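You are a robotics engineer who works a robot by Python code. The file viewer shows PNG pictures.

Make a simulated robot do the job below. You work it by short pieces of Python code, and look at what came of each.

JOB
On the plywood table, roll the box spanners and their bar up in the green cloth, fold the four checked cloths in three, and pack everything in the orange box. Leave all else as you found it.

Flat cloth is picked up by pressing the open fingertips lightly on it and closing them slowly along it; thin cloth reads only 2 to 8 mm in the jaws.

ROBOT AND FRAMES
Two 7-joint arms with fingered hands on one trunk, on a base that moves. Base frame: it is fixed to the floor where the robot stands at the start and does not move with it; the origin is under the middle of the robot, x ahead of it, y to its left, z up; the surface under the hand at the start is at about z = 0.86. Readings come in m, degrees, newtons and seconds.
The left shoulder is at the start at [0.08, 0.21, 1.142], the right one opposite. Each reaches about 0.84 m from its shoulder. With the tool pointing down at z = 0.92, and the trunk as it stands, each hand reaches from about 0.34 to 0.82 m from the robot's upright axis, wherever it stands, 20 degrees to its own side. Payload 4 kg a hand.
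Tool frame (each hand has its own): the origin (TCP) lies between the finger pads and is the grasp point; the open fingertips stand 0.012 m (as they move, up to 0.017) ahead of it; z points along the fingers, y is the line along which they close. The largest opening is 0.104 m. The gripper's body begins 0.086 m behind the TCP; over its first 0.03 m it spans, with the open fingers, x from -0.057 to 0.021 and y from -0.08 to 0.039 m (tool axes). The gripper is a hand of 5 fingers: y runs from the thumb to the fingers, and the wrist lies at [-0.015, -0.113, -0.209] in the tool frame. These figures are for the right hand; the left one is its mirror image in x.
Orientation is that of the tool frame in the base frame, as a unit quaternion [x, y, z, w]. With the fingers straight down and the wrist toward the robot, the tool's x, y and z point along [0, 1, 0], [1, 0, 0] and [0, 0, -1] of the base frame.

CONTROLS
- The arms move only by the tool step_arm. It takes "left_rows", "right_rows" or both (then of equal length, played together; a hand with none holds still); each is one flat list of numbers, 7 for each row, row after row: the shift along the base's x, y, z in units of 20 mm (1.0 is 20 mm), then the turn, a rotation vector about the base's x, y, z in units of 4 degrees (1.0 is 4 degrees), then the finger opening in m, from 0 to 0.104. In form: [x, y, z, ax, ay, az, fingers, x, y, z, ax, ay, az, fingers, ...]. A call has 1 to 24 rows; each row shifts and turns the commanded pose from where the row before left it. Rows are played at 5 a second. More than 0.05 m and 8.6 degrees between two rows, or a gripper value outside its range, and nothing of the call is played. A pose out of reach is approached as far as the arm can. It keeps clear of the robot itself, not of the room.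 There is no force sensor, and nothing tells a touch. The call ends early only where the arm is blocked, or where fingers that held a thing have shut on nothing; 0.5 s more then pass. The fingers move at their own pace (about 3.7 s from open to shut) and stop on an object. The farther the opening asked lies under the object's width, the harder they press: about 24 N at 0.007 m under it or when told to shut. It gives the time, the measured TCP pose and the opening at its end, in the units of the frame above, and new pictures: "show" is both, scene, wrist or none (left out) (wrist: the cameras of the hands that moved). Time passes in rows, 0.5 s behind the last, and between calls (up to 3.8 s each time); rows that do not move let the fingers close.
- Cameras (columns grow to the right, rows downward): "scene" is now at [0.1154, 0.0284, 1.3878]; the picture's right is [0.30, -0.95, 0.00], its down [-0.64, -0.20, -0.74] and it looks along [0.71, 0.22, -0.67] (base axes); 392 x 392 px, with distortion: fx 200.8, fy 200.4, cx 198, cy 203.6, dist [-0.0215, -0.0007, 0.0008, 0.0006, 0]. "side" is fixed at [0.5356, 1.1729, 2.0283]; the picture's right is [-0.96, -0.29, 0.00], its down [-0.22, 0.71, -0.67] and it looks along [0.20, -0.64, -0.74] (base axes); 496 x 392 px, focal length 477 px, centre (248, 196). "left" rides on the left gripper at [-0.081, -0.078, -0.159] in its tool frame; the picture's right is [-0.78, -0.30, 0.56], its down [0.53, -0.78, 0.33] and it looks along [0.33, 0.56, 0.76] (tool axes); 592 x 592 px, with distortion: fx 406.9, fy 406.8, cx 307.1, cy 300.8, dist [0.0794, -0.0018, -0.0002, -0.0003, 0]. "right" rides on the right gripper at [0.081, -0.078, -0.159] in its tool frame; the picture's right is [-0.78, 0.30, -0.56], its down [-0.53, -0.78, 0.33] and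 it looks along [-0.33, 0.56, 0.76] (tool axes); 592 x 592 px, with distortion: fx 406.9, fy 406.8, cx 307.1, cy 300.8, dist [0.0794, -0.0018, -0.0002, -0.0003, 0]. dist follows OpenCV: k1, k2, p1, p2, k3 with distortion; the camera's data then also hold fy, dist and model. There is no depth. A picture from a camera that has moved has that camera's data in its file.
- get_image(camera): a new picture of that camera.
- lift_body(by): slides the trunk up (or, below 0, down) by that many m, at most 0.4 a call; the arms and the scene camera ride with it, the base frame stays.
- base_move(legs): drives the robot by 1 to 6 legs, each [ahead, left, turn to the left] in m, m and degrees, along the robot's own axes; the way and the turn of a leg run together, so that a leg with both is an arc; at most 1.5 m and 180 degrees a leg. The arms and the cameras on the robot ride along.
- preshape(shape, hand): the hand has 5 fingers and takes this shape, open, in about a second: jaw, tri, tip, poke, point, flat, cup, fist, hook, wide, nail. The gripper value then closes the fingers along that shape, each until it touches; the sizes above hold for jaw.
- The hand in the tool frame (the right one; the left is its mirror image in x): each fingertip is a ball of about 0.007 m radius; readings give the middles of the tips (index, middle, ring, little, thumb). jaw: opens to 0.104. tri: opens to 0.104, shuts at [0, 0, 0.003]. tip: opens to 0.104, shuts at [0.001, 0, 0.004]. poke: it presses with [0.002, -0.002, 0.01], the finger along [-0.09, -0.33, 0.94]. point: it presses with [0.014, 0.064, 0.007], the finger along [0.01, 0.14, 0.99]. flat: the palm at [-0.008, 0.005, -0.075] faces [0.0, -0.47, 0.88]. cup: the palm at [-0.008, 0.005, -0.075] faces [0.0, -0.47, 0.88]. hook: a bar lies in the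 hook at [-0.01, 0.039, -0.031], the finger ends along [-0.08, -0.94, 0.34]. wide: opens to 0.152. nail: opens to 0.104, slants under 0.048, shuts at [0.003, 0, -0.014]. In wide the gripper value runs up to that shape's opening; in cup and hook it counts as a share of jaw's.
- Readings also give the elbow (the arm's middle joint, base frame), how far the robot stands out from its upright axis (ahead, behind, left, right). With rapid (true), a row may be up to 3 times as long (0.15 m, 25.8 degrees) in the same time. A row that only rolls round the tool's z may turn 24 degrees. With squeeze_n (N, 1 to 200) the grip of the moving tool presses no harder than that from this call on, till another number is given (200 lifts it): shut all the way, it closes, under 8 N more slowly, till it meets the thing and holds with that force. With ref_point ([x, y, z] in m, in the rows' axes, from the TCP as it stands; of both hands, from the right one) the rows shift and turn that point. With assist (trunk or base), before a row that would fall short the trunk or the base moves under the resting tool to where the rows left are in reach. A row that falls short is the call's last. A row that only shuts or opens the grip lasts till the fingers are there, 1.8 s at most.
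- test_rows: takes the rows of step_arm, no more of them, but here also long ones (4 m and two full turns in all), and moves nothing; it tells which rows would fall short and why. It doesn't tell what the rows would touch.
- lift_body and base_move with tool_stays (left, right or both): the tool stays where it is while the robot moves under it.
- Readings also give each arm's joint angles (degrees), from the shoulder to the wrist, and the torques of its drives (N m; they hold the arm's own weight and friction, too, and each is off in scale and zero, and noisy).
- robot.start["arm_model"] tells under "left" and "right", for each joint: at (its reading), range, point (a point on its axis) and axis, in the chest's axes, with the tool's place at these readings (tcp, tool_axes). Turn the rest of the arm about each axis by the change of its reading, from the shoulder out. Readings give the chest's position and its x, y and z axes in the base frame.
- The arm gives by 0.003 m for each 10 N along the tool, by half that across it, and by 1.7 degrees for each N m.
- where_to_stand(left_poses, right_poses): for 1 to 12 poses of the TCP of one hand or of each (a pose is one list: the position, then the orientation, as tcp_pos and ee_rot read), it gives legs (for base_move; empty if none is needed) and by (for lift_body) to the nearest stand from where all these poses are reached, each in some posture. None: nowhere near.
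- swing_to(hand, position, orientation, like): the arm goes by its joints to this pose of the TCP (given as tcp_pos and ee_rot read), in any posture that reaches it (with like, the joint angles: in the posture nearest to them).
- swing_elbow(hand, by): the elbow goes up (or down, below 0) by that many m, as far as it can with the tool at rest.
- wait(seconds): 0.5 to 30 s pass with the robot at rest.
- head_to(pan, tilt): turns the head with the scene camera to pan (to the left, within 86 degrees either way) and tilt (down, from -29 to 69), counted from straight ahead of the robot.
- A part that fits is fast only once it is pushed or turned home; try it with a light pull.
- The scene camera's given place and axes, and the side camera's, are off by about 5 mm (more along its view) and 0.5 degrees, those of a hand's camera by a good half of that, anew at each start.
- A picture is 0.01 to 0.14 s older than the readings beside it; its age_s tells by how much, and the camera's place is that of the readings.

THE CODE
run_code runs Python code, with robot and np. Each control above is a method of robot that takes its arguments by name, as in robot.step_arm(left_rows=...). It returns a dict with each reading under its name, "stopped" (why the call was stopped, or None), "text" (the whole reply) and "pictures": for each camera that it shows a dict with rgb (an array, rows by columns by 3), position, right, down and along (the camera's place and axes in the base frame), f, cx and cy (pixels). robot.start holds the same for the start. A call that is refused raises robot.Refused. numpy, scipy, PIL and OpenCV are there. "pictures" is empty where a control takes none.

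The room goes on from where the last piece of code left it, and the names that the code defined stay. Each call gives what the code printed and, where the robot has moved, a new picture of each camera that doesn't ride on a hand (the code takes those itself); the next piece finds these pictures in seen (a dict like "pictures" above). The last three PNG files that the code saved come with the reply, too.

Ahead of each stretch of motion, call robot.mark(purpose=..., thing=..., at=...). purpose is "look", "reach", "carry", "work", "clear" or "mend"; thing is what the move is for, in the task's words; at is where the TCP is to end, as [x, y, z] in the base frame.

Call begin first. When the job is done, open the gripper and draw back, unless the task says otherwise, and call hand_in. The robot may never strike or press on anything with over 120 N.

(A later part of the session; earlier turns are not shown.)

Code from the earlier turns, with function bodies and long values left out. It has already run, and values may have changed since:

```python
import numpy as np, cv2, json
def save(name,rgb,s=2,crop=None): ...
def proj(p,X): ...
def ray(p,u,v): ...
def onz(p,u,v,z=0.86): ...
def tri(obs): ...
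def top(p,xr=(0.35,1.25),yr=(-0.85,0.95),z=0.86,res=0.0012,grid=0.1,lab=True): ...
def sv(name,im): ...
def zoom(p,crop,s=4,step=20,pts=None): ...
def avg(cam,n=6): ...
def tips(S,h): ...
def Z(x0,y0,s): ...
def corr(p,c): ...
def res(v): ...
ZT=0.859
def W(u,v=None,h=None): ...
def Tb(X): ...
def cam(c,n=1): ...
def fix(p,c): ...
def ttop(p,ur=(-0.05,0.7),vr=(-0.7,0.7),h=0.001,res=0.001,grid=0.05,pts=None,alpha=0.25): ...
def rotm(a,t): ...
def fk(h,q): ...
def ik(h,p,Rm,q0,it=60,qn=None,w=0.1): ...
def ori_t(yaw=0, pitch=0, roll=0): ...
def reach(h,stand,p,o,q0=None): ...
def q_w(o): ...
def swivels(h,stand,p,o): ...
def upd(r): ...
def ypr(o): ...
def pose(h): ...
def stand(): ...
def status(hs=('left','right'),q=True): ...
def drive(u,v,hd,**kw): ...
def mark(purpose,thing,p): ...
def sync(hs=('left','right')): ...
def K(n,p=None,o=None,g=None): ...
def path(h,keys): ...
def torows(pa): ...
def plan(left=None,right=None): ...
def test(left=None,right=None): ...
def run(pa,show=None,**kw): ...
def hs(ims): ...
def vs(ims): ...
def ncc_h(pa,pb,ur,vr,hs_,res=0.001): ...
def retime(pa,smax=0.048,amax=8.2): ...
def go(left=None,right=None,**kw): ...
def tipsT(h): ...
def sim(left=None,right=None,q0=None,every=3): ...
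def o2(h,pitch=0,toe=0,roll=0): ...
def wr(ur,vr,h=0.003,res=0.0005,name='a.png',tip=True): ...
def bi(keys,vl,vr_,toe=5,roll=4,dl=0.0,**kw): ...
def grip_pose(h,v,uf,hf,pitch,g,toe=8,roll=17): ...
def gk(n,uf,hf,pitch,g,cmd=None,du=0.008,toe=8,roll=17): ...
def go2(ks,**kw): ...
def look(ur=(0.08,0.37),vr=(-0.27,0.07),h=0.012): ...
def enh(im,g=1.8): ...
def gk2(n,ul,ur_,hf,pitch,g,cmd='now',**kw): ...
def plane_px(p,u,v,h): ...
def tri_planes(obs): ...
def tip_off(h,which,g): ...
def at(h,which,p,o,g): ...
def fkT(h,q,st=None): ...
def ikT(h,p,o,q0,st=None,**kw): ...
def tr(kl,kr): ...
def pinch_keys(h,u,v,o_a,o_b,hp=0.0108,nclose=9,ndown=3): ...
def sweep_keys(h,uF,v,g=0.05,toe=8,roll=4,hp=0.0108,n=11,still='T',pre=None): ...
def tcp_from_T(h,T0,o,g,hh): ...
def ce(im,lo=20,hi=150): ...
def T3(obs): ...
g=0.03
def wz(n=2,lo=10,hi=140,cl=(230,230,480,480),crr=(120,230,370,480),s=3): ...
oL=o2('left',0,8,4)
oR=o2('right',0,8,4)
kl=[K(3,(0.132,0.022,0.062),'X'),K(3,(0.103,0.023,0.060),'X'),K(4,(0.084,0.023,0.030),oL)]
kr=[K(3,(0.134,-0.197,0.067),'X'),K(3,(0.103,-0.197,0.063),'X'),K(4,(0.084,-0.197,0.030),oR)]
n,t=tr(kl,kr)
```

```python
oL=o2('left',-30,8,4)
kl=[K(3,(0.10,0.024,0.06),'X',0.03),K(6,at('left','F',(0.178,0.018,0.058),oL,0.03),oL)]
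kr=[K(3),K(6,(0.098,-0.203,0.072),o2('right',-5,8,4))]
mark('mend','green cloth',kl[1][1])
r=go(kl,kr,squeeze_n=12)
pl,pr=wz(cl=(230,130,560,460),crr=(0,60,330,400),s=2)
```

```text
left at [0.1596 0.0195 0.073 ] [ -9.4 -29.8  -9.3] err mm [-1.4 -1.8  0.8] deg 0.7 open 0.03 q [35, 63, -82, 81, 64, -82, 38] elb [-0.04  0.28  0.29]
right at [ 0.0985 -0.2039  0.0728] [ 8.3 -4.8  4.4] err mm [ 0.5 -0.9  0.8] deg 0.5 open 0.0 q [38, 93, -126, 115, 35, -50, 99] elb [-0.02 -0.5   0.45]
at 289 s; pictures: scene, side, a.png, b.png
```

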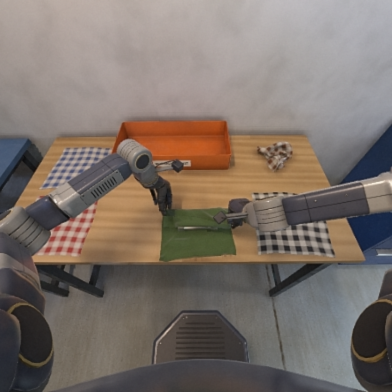

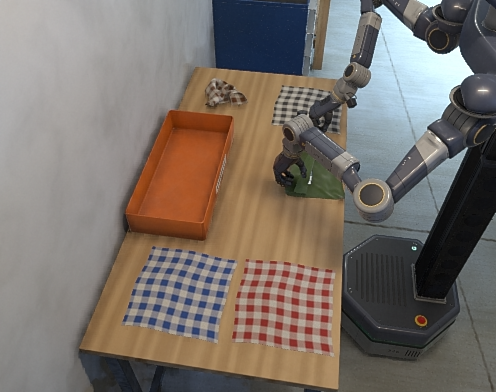

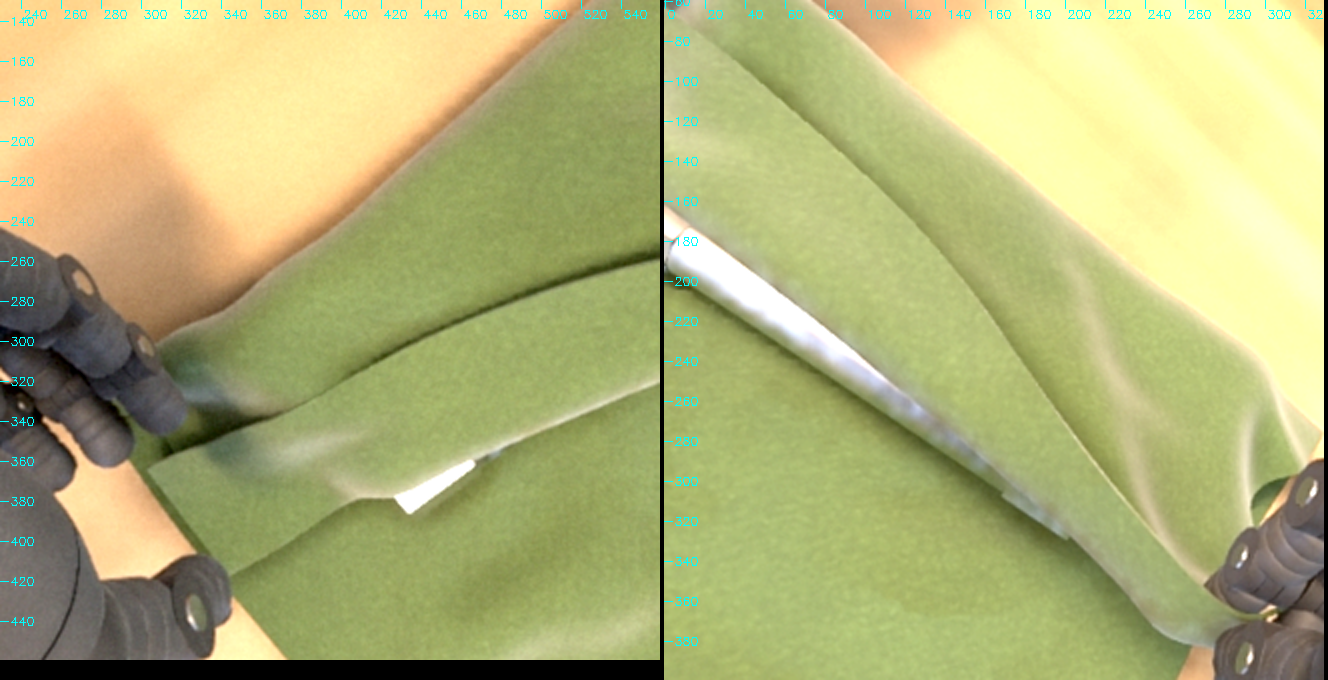

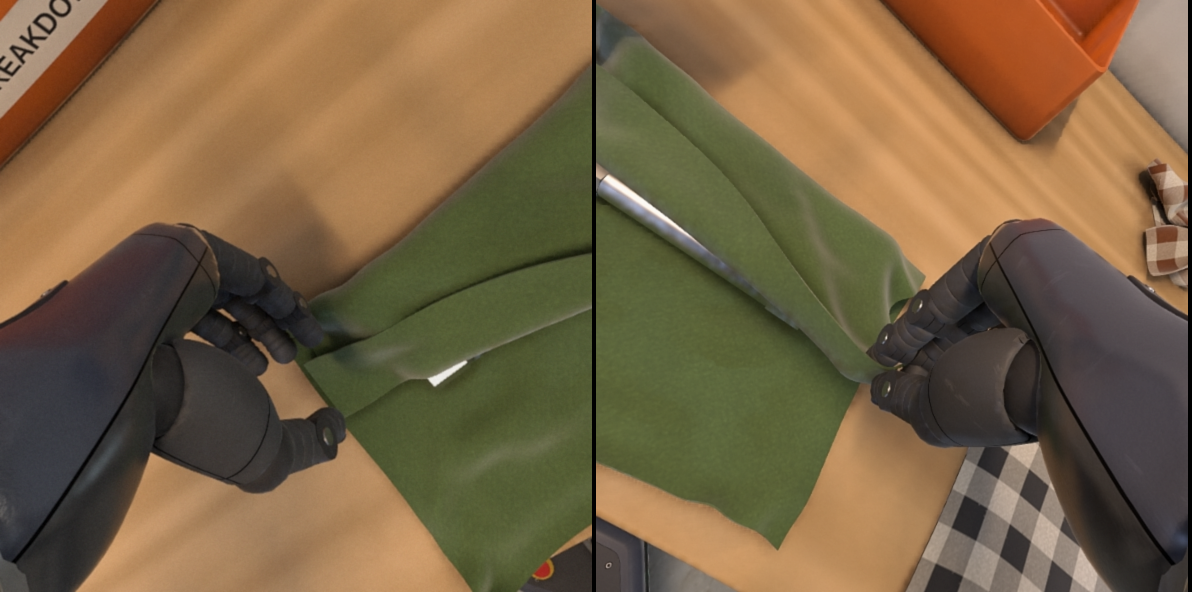

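```python
def curve3(pa,ca,pb,cb):
    cb=np.array(cb,float); t=np.linspace(0,len(cb)-1,400); cbd=np.stack([np.interp(t,np.arange(len(cb)),cb[:,i]) for i in range(2)],1)
    out=[]
    for u,v in ca:
        H=np.linspace(0.0,0.1,201); X=np.array([onz(pa,u,v,ZT+h) for h in H]); q=proj(pb,X)
        d=np.linalg.norm(q[:,None]-cbd[None],axis=2).min(1); i=np.nanargmin(d)
        out.append(np.r_[Tb(X[i]).round(4),round(d[i],1)])
    return np.array(out)
cL=[(304,362),(330,353),(365,338),(400,319),(430,303),(470,284),(510,269),(550,260),(590,253)]
cR=[(0,78),(40,109),(80,141),(120,178),(155,214),(185,255),(215,297),(245,330),(275,357)]
np.set_printoptions(suppress=True,linewidth=150)
print(curve3(pl,cL,pr,cR))
for h in(0.015,0.025,0.035): print(h,[Tb(onz(pl,u,v,ZT+h))[:2].round(3).tolist() for u,v in cL[:4]])
ps=cam('scene',4); pd=cam('side',4)
c=proj(pd,W(np.array([0.15,-0.02,0.03]))).astype(int)
d=dict(pd); d['rgb']=ce(pd['rgb'],10,170)
sv('a.png',zoom(d,(c[0]-35,c[1]-45,c[0]+50,c[1]+30),10,0))
```

```text
[[ 0.1671  0.0395  0.     72.1   ]
 [ 0.1617  0.0221  0.     35.2   ]
 [ 0.157  -0.0045  0.02    0.2   ]
 [ 0.1541 -0.0271  0.025   0.3   ]
 [ 0.1518 -0.0449  0.029   0.4   ]
 [ 0.148  -0.066   0.0335  0.4   ]
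 [ 0.1432 -0.0837  0.0385  0.3   ]
 [ 0.1371 -0.0971  0.046   0.2   ]
 [ 0.1312 -0.1082  0.0535  0.1   ]]
0.015 [[0.167, 0.035], [0.162, 0.019], [0.157, -0.004], [0.154, -0.027]]
0.025 [[0.167, 0.032], [0.162, 0.016], [0.157, -0.005], [0.154, -0.027]]
0.035 [[0.167, 0.029], [0.163, 0.014], [0.158, -0.007], [0.155, -0.028]]
at 289 s; pictures: a.png
```

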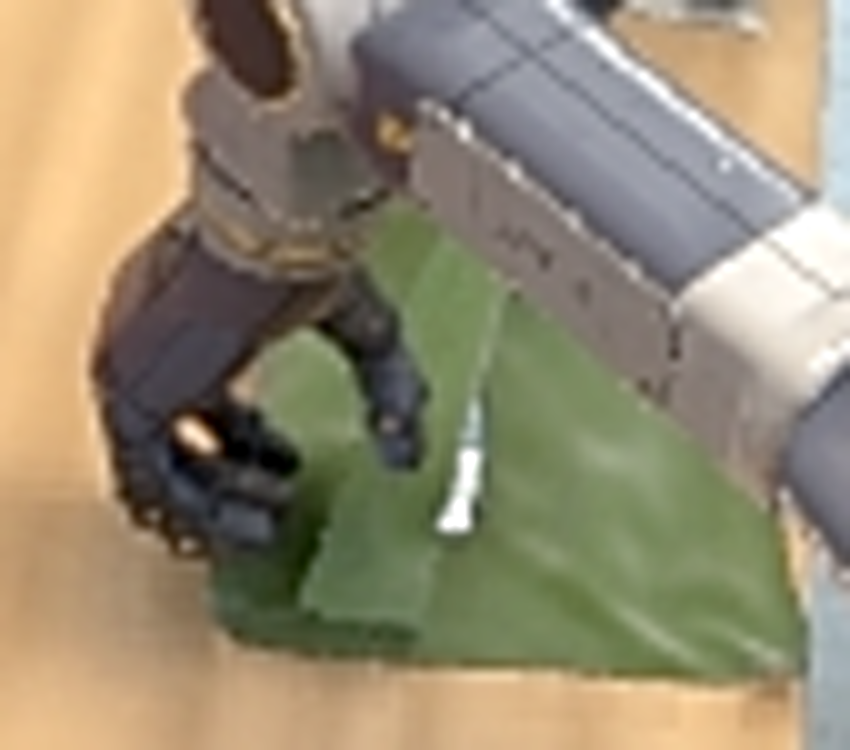

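```python
x0,y0=c[0]-35,c[1]-45
print('tip',T3([(pl,304,362),(pd,x0+30.3-0.5,y0+60.3-0.5)]))
print('foldcorner',T3([(pl,345,418),(pd,x0+42-0.5,y0+62.5-0.5)]))
print(tipsT('left').round(4))
print([ (proj(pd,W(x))-[x0,y0]+0.5).round(1)*10 for x in tipsT('left')])
a=dict(pl); a['rgb']=ce(pl['rgb'],5,90)
sv('a.png',zoom(a,(260,270,460,440),5,20))
```

```text
tip (array([0.1658, 0.0346, 0.0163]), array([0.0013, 0.0013]))
foldcorner (array([0.1258, 0.0358, 0.0133]), array([0., 0.]))
[[0.1761 0.0102 0.0588]
 [0.1776 0.0263 0.0571]
 [0.1821 0.0436 0.0582]
 [0.1894 0.0591 0.0654]
 [0.1388 0.023  0.0825]]
[array([283., 456.]), array([274., 494.]), array([255., 529.]), array([228., 546.]), array([401., 445.])]
at 289 s; pictures: a.png
```

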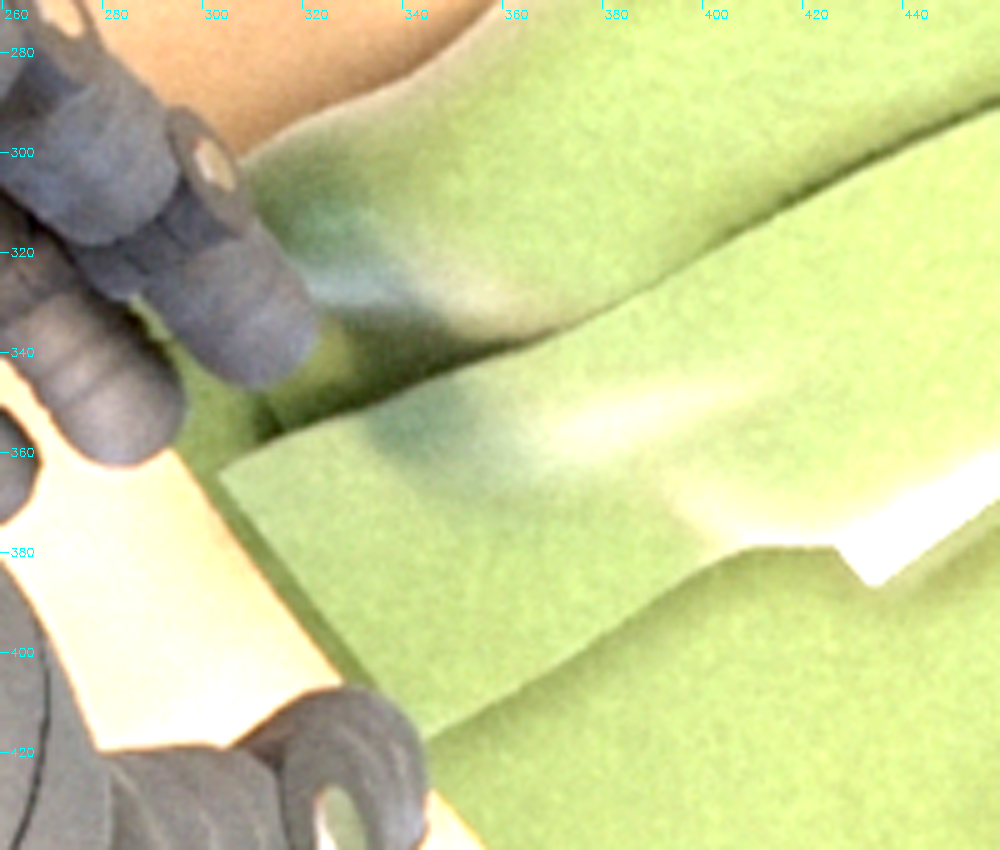

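```python
oL=o2('left',-22,8,4); g=0.03
kl=[K(5,at('left','index',(0.179,0.012,0.0145),oL,g),oL),K(3,at('left','index',(0.157,0.012,0.0142),oL,g)),K(2,at('left','index',(0.147,0.012,0.022),oL,g)),K(2,at('left','index',(0.139,0.012,0.033),oL,g))]
mark('mend','green cloth',kl[-1][1])
r=go(kl,None)
pl,pr=wz(cl=(230,230,480,480),crr=(0,0,250,250),s=3)
print(tipsT('left').round(4))
```

```text
left at [0.1197 0.02   0.0449] [ -8.8 -22.1  -7.9] err mm [-1.2 -1.2  0.8] deg 0.7 open 0.03 q [46, 56, -92, 96, 51, -76, 45] elb [-0.09  0.31  0.26]
[[0.138  0.0108 0.033 ]
 [0.1397 0.0268 0.0316]
 [0.144  0.0442 0.0333]
 [0.1502 0.0597 0.0415]
 [0.0978 0.0235 0.0515]]
at 291 s; pictures: scene, side, a.png, b.png
```

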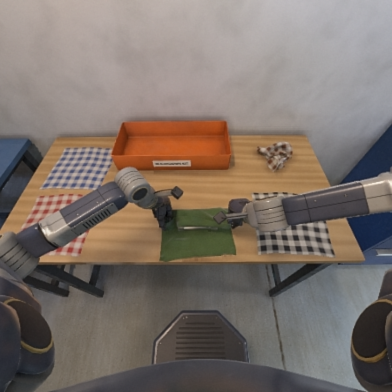

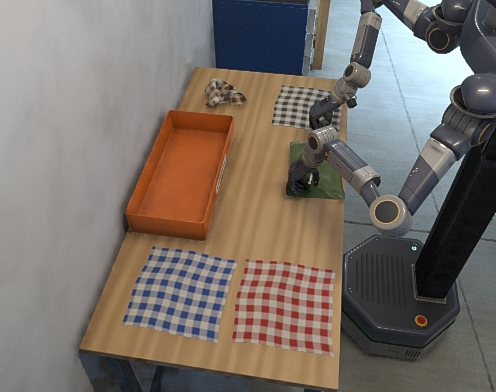

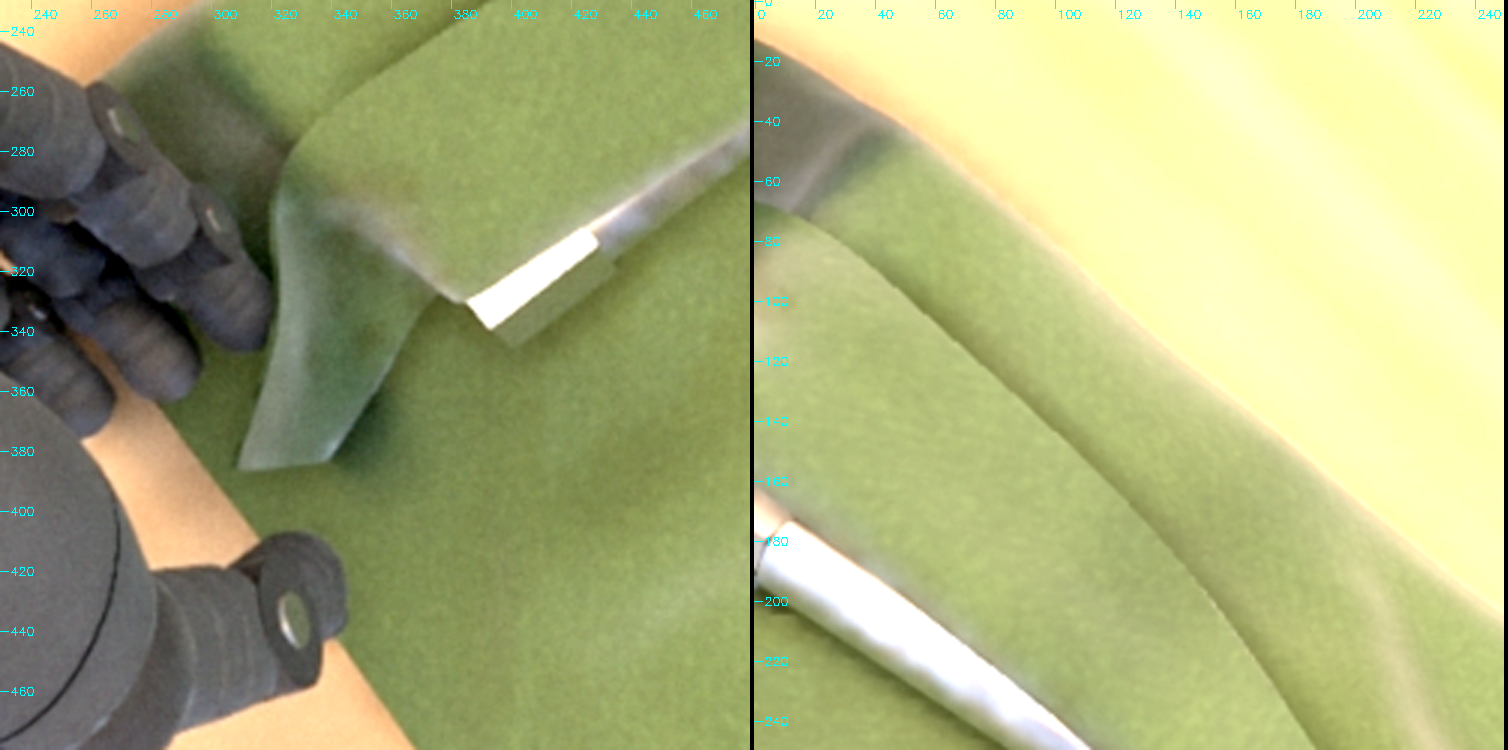

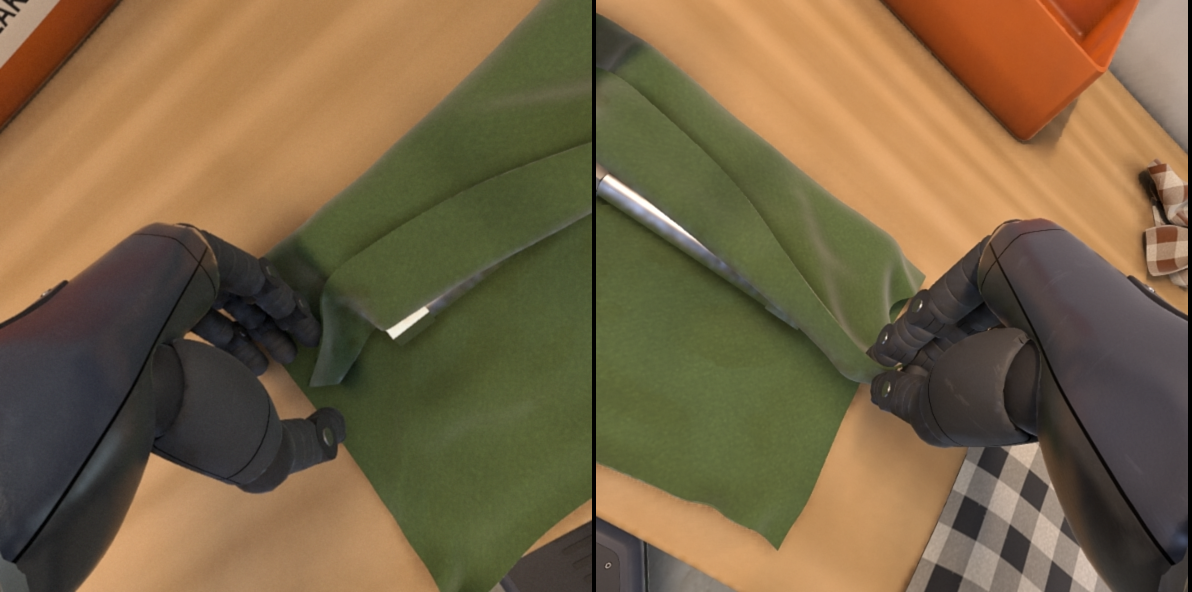

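```python
oL=o2('left',-10,8,4)
kl=[K(2,at('left','index',(0.132,0.009,0.0285),oL,0.026),oL,0.026),K(6,at('left','index',(0.129,0.009,0.0275),oL,0.002),None,(0.0,)),K(2)]
mark('mend','green cloth',kl[1][1])
r=go(kl,None,squeeze_n=12)
pl,pr=wz(cl=(230,230,480,480),crr=(0,0,250,250),s=3)
print(tipsT('left').round(4))
```

```text
left at [0.1218 0.0149 0.0328] [ -8.3 -10.4  -5.9] err mm [-0.8 -1.4  0.6] deg 0.7 open 0.0018 q [52, 52, -100, 103, 34, -68, 51] elb [-0.11  0.31  0.24]
[[0.1253 0.008  0.0286]
 [0.1287 0.0238 0.0275]
 [0.1268 0.0416 0.03  ]
 [0.1337 0.0572 0.0397]
 [0.1208 0.0163 0.0327]]
at 294 s; pictures: scene, side, a.png, b.png
```

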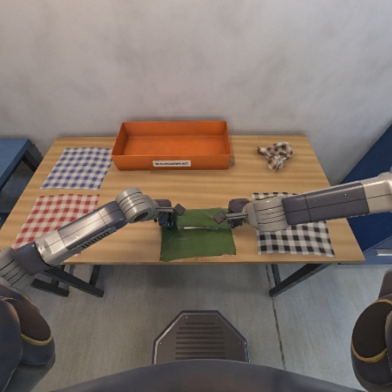

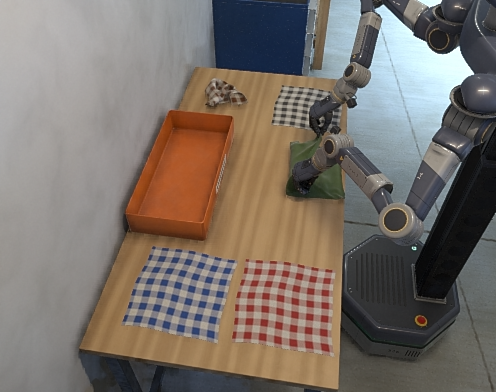

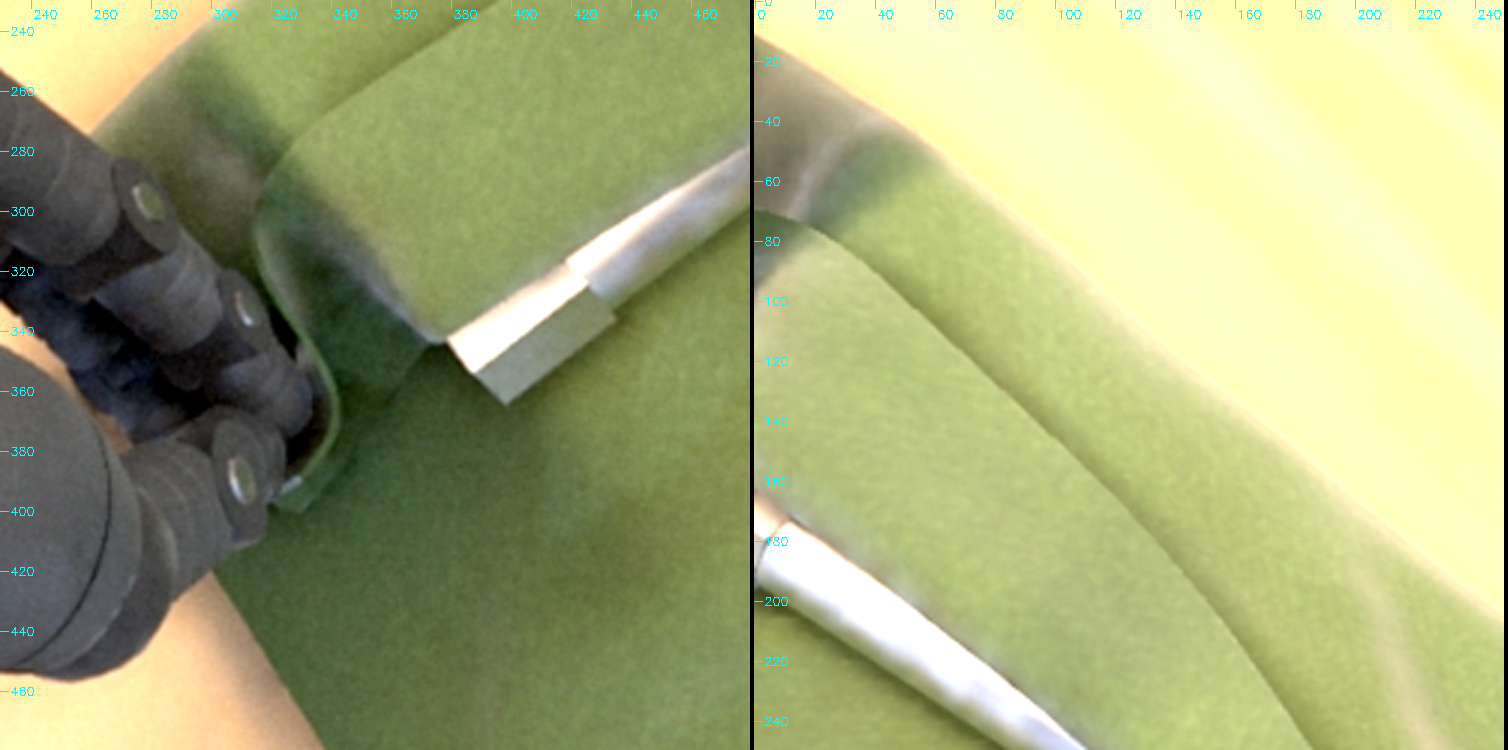

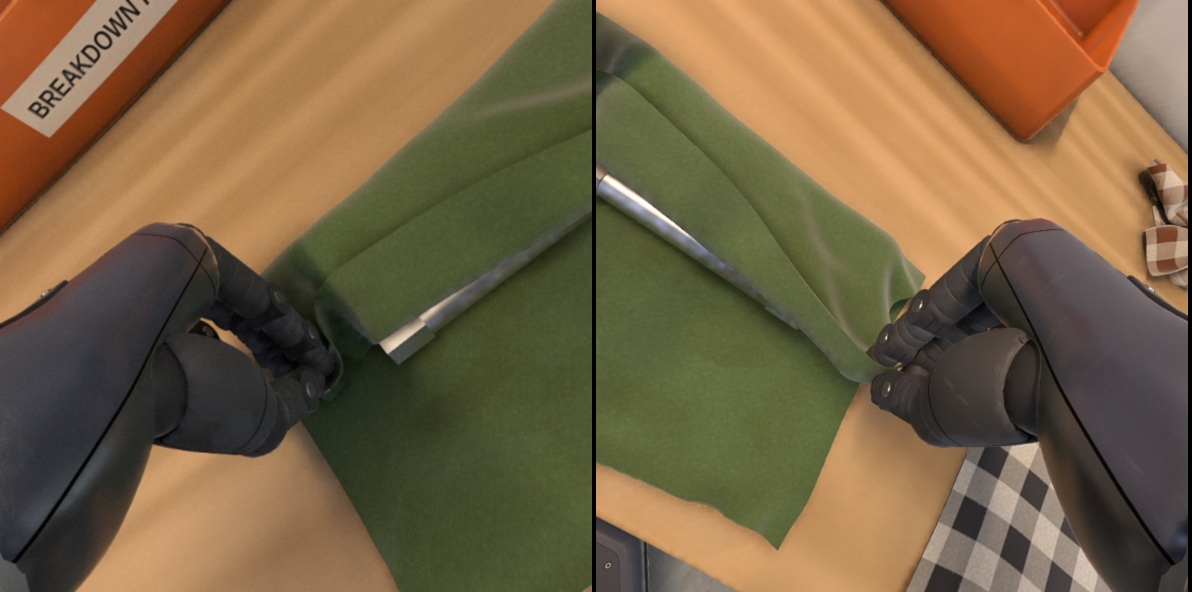

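```python
oL=o2('left',0,8,4); oR=o2('right',0,8,4)
kl=[K(4,(0.104,0.026,0.052),'X'),K(4,(0.084,0.032,0.032),oL)]
kr=[K(4,(0.094,-0.202,0.060),'X'),K(4,(0.083,-0.201,0.032),oR)]
mark('work','green cloth',(0.084,0.032,0.032))
r=go(kl,kr,squeeze_n=12)
pl,pr,ps,pd=look((-0.06,0.26),(-0.30,0.1),0.012)
```

```text
left at [0.0827 0.0302 0.0327] [-8.1 -0.4 -4.6] err mm [-1.3 -1.8  0.7] deg 0.7 open 0.0013 q [70, 48, -117, 115, 15, -63, 57] elb [-0.18  0.33  0.23]
right at [ 0.0835 -0.2023  0.0323] [ 8.3 -0.3  3.9] err mm [ 0.5 -1.3  0.3] deg 0.5 open 0.0 q [39, 82, -132, 114, 16, -55, 106] elb [-0.02 -0.51  0.4 ]
at 297 s; pictures: scene, side, a.png, b.png
```

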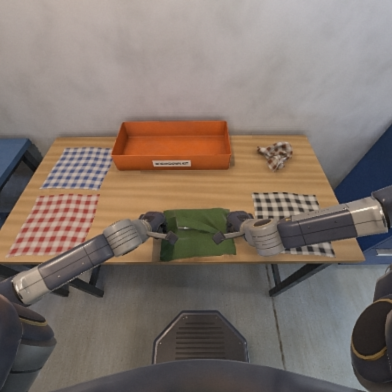

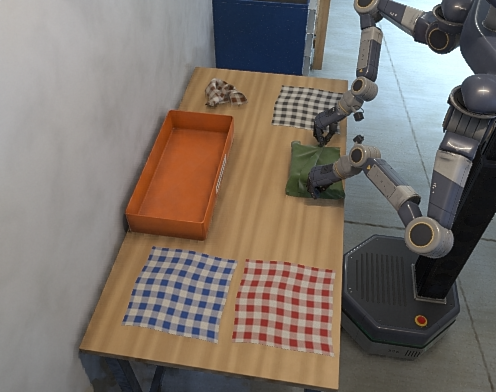

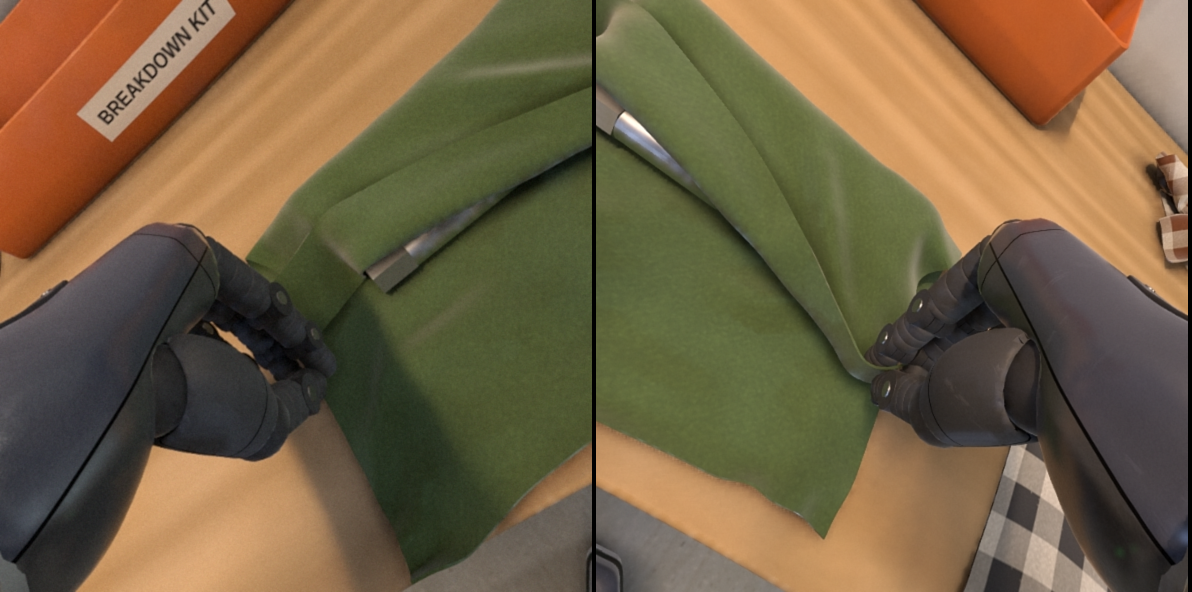

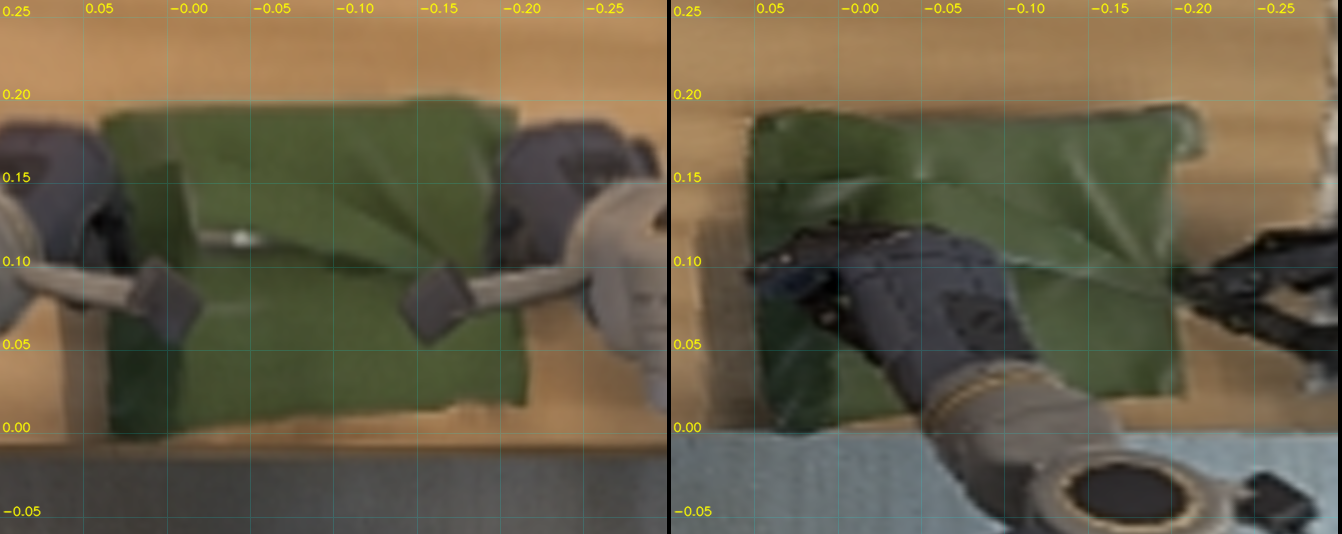

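```python
oL=o2('left',-15,8,1)
kl=[K(2,(0.10,0.03,0.048),'X',0.02),K(4,at('left','F',(0.160,0.022,0.04),oL,0.02),oL)]
mark('mend','green cloth',kl[1][1])
r=go(kl,None,squeeze_n=12)
pl=cam('left',3); a=dict(pl); a['rgb']=ce(pl['rgb'],5,110)
sv('a.png',hs([zoom(a,(230,230,480,480),3,20),ttop(a,(0.09,0.21),(-0.06,0.07),0.007,0.00025,0.01,alpha=0.12,pts=tipsT('left')[[0,1,4]])]))
print(tipsT('left').round(4))
```

```text
left at [0.1438 0.023  0.0485] [ -8.3 -15.2  -3.4] err mm [-1.  -1.4  0.5] deg 0.4 open 0.0192 q [45, 56, -92, 97, 43, -74, 47] elb [-0.08  0.3   0.26]
[[0.1578 0.0145 0.0405]
 [0.1605 0.0317 0.0397]
 [0.1644 0.0482 0.0432]
 [0.1711 0.0634 0.0519]
 [0.1262 0.0249 0.0498]]
at 298 s; pictures: scene, side, a.png
```

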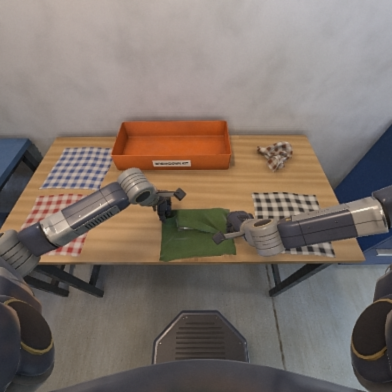

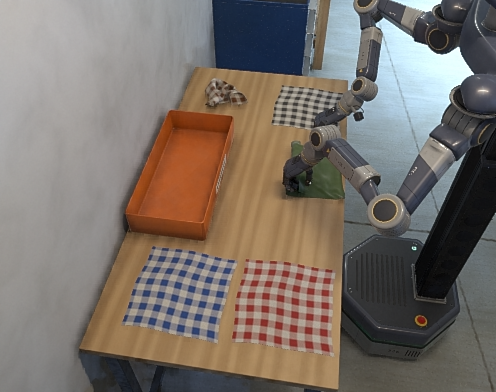

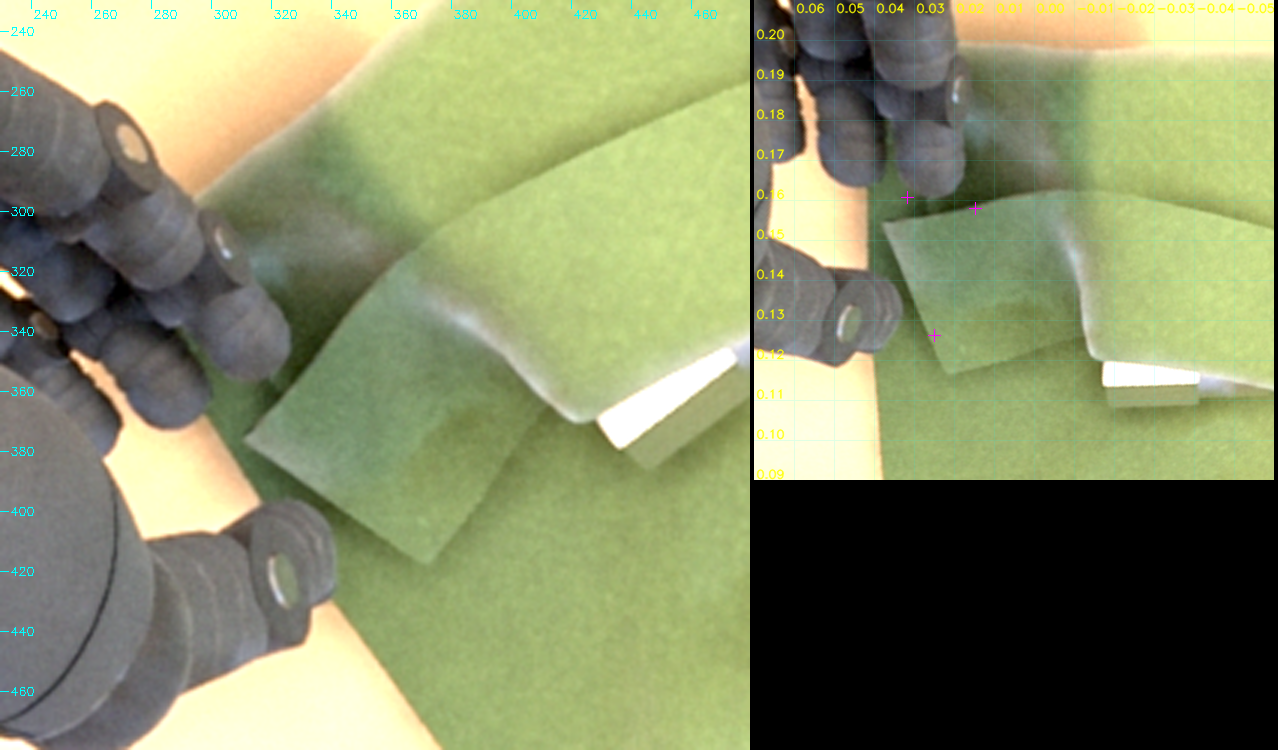

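```python
g=0.02
kl=[K(3,at('left','index',(0.150,0.017,0.017),oL,g)),K(1,at('left','index',(0.149,0.017,0.0118),oL,g)),K(6,at('left','index',(0.108,0.020,0.0118),oL,g))]
mark('mend','green cloth',kl[-1][1])
r=go(kl,None,squeeze_n=12)
pl=cam('left',3); a=dict(pl); a['rgb']=ce(pl['rgb'],5,110)
sv('a.png',hs([zoom(a,(230,230,480,480),3,20),ttop(a,(0.06,0.21),(-0.06,0.07),0.007,0.00025,0.01,alpha=0.12,pts=tipsT('left')[[0,1,4]])]))
print(tipsT('left').round(4))
```

```text
left at [0.0926 0.0278 0.0204] [ -8.4 -14.9  -3.5] err mm [-0.9 -0.6  0.7] deg 0.4 open 0.0192 q [54, 51, -103, 104, 35, -72, 50] elb [-0.12  0.32  0.24]
[[0.1067 0.0193 0.0125]
 [0.1094 0.0365 0.0117]
 [0.1134 0.0529 0.0152]
 [0.12   0.0681 0.0239]
 [0.075  0.0297 0.0216]]
at 301 s; pictures: scene, side, a.png
```

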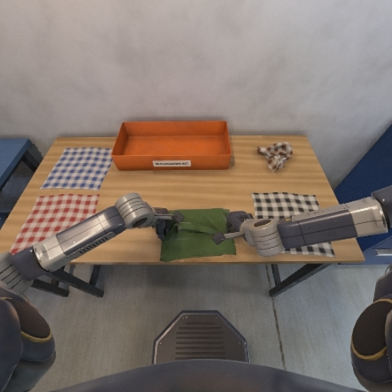

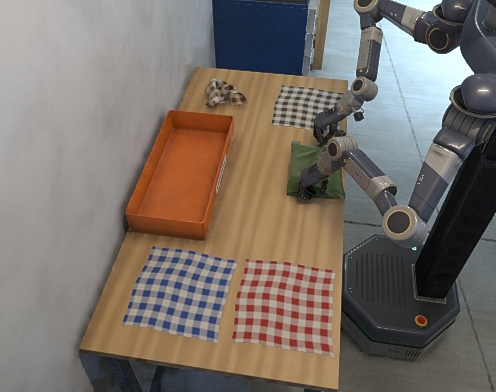

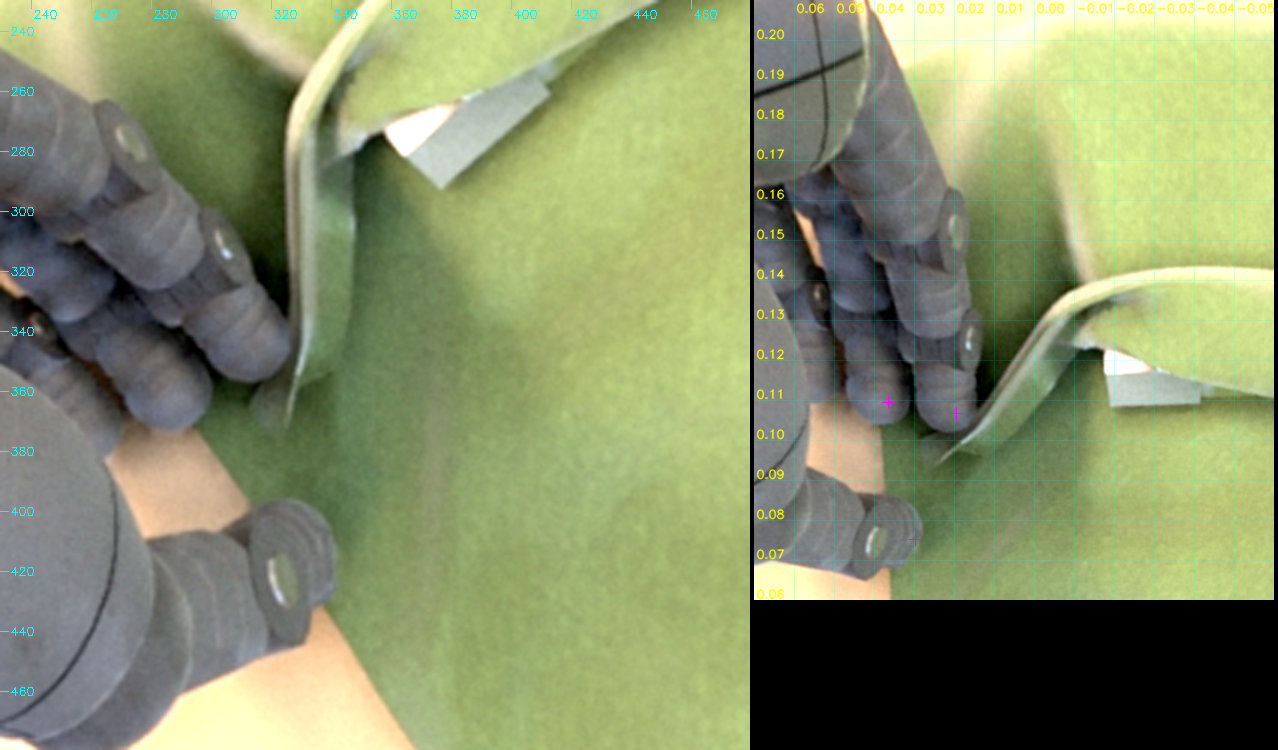

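```python
kl=[K(4,at('left','index',(0.096,0.000,0.016),oL,g))]
mark('mend','green cloth',kl[-1][1])
r=go(kl,None,squeeze_n=12)
pl=cam('left',3); a=dict(pl); a['rgb']=ce(pl['rgb'],5,110)
pr=cam('right',3); b=dict(pr); b['rgb']=ce(pr['rgb'],5,130)
sv('a.png',hs([zoom(a,(230,200,520,480),3,20),zoom(b,(0,0,300,400),2,20)]))
pd=cam('side',4); c=proj(pd,W(np.array([0.10,-0.0,0.03]))).astype(int); d=dict(pd); d['rgb']=ce(pd['rgb'],10,170)
sv('b.png',zoom(d,(c[0]-35,c[1]-45,c[0]+50,c[1]+30),10,0))
print(tipsT('left').round(4))
```

```text
left at [0.0807 0.0068 0.0239] [ -8.4 -14.9  -3.5] err mm [-0.9 -1.6 -0. ] deg 0.4 open 0.0192 q [51, 50, -102, 106, 32, -75, 54] elb [-0.12  0.31  0.24]
[[ 0.0948 -0.0017  0.016 ]
 [ 0.0975  0.0155  0.0152]
 [ 0.1014  0.032   0.0187]
 [ 0.1081  0.0472  0.0274]
 [ 0.0631  0.0087  0.0251]]
at 302 s; pictures: scene, side, a.png, b.png
```

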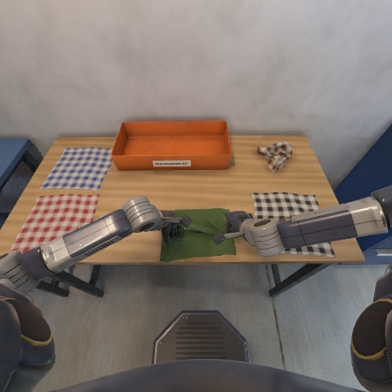

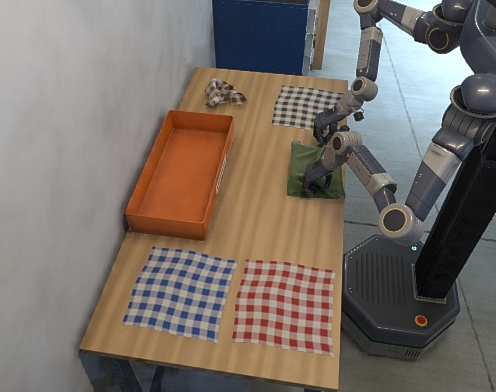

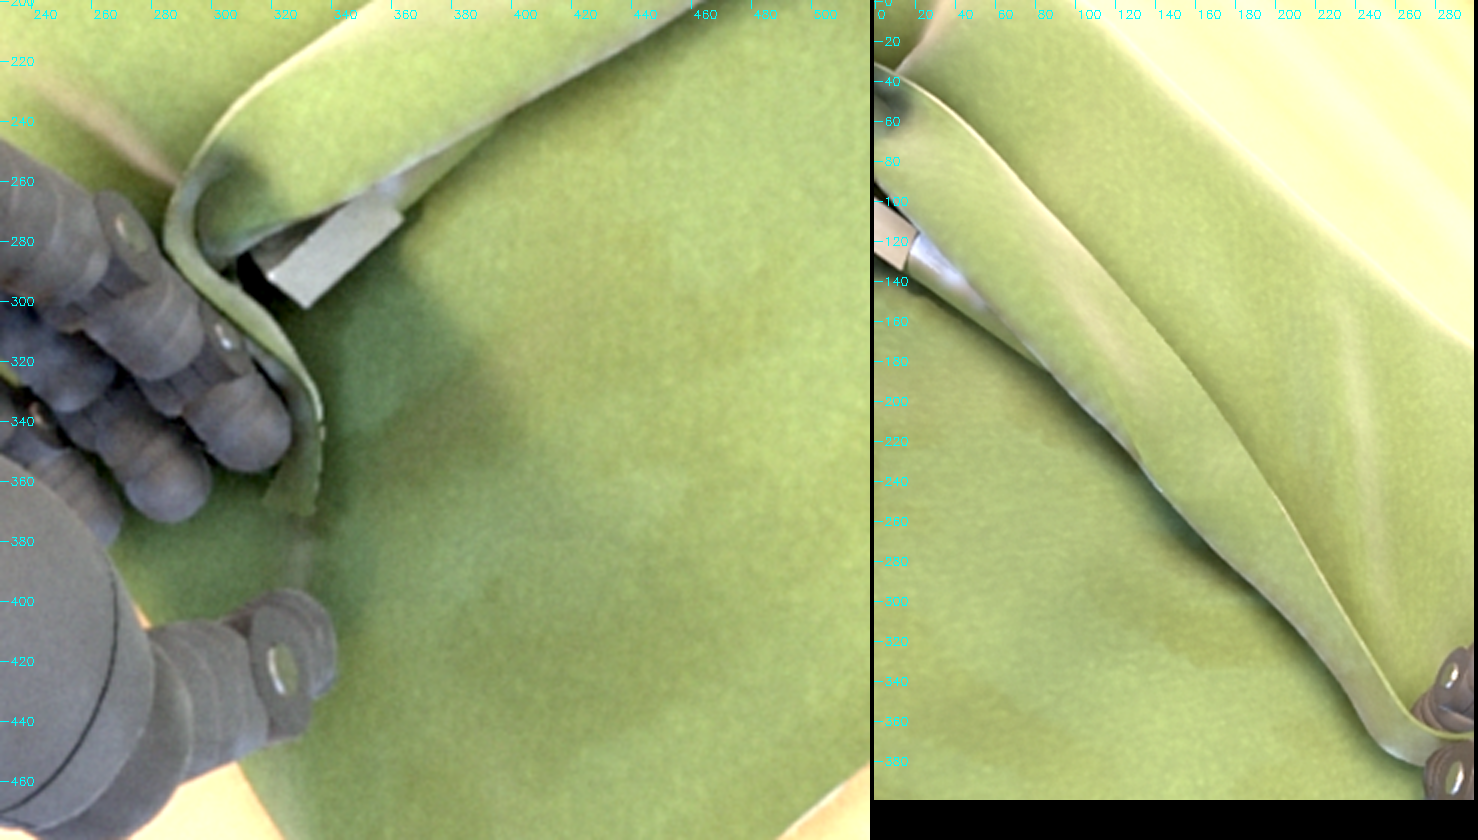

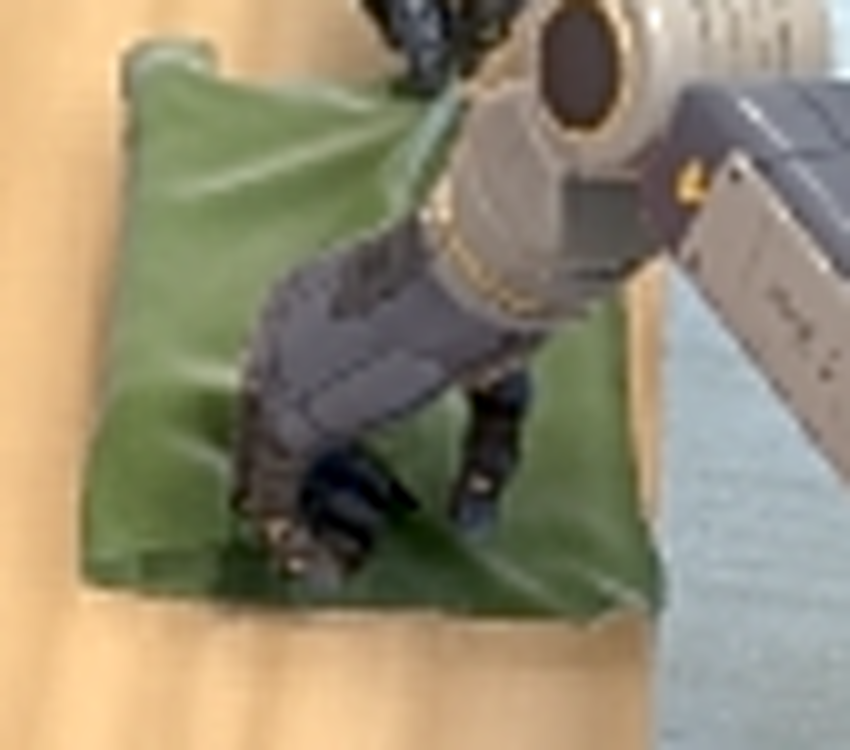

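```python
a=dict(pl); a['rgb']=ce(pl['rgb'],5,120)
sv('a.png',zoom(a,(250,0,592,400),3,20))
cR=[(0,32),(15,38),(30,48),(60,76),(100,122),(150,178),(175,212),(200,248),(240,322),(265,355)]
cL=[(285,272),(292,250),(310,230),(335,212),(355,200)]
print(curve3(pl,cL,pr,cR))
```

```text
[[ 0.133  -0.0107  0.0195 15.6   ]
 [ 0.1313 -0.0236  0.0345  0.1   ]
 [ 0.1333 -0.0359  0.0335  0.2   ]
 [ 0.1337 -0.0497  0.0295  0.1   ]
 [ 0.1316 -0.0601  0.029   0.3   ]]
at 302 s; pictures: a.png
```

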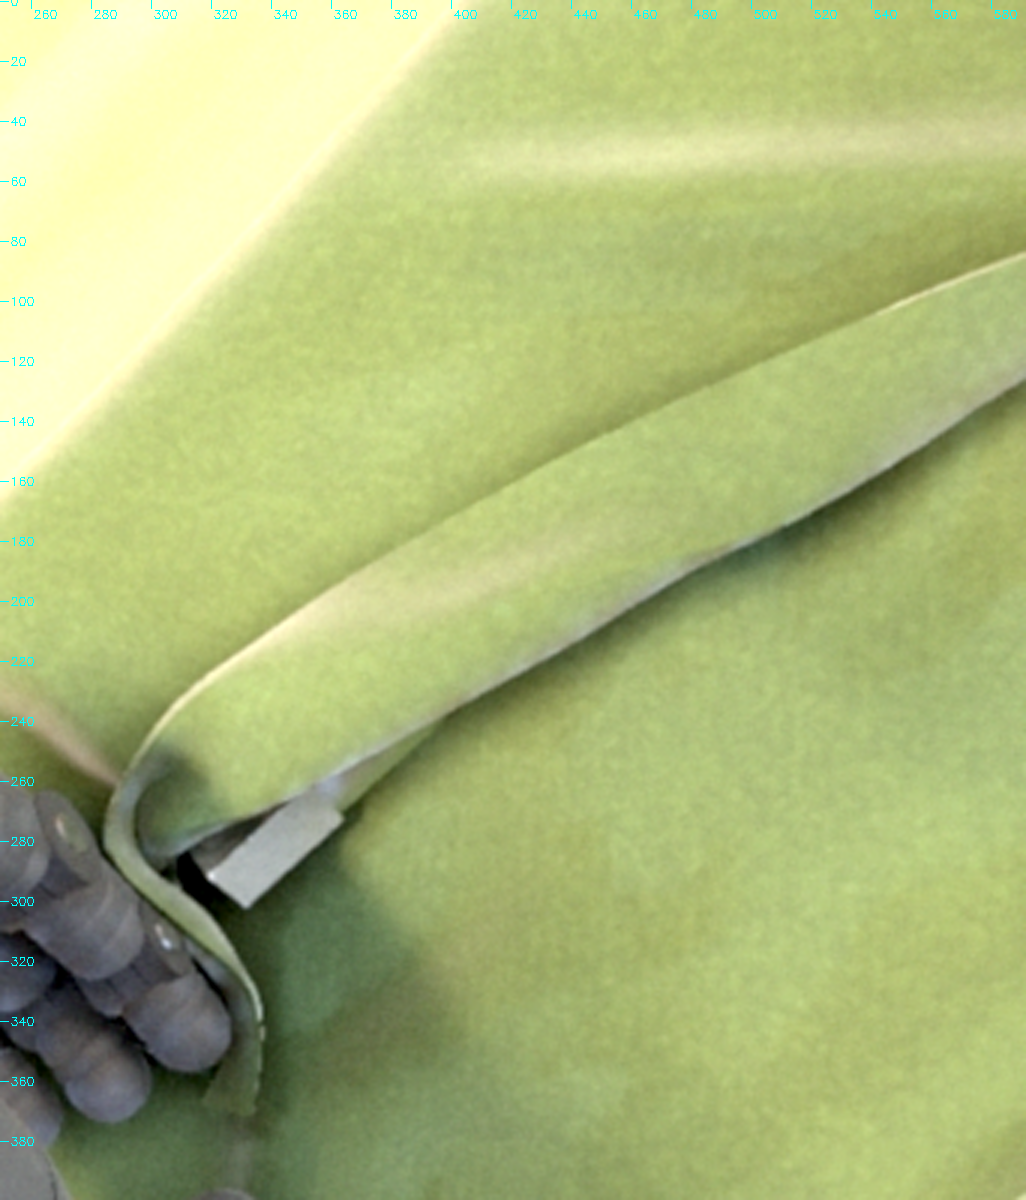

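```python
oL=(42,-8,-3); g=0.022
ip=np.array([0.099,0.001,0.018])
kl=[K(2,at('left','index',ip,o_,g),o_,g) for o_ in [(4,-13,-3),(17,-11,-3),(30,-10,-3),oL]]
n,t=tr(kl,None); print(n,t); sim(kl,None,every=10)
mark('mend','green cloth',kl[-1][1])
r=go(kl,None,squeeze_n=12)
pl=cam('left',3); a=dict(pl); a['rgb']=ce(pl['rgb'],5,110)
sv('a.png',hs([zoom(a,(230,230,480,480),4,20),pl['rgb']]))
print(tipsT('left').round(4))
```

```text
8 every row is in reach
left 0 [0.08 0.01 0.02] [  52   50 -102  105   33  -75   53] e 0.000 elb [-0.12  0.3   0.24] wr [0.03 0.04 0.25]
left 8 [ 0.08 -0.01  0.02] [  35   34  -92  103    5 -103  101] e 0.000 elb [-0.12  0.22  0.18] wr [ 0.   -0.04  0.25]
left at [ 0.0811 -0.0072  0.025 ] [42.  -8.4 -3.4] err mm [-0.9 -1.2  0.9] deg 0.6 open 0.0215 q [35, 35, -92, 104, 6, -104, 102] elb [-0.12  0.23  0.18]
[[ 0.0987  0.0003  0.0187]
 [ 0.0866  0.0125  0.0175]
 [ 0.0775  0.0263  0.021 ]
 [ 0.0676  0.0391  0.0317]
 [ 0.0664 -0.0202  0.0251]]
at 304 s; pictures: scene, side, a.png
```

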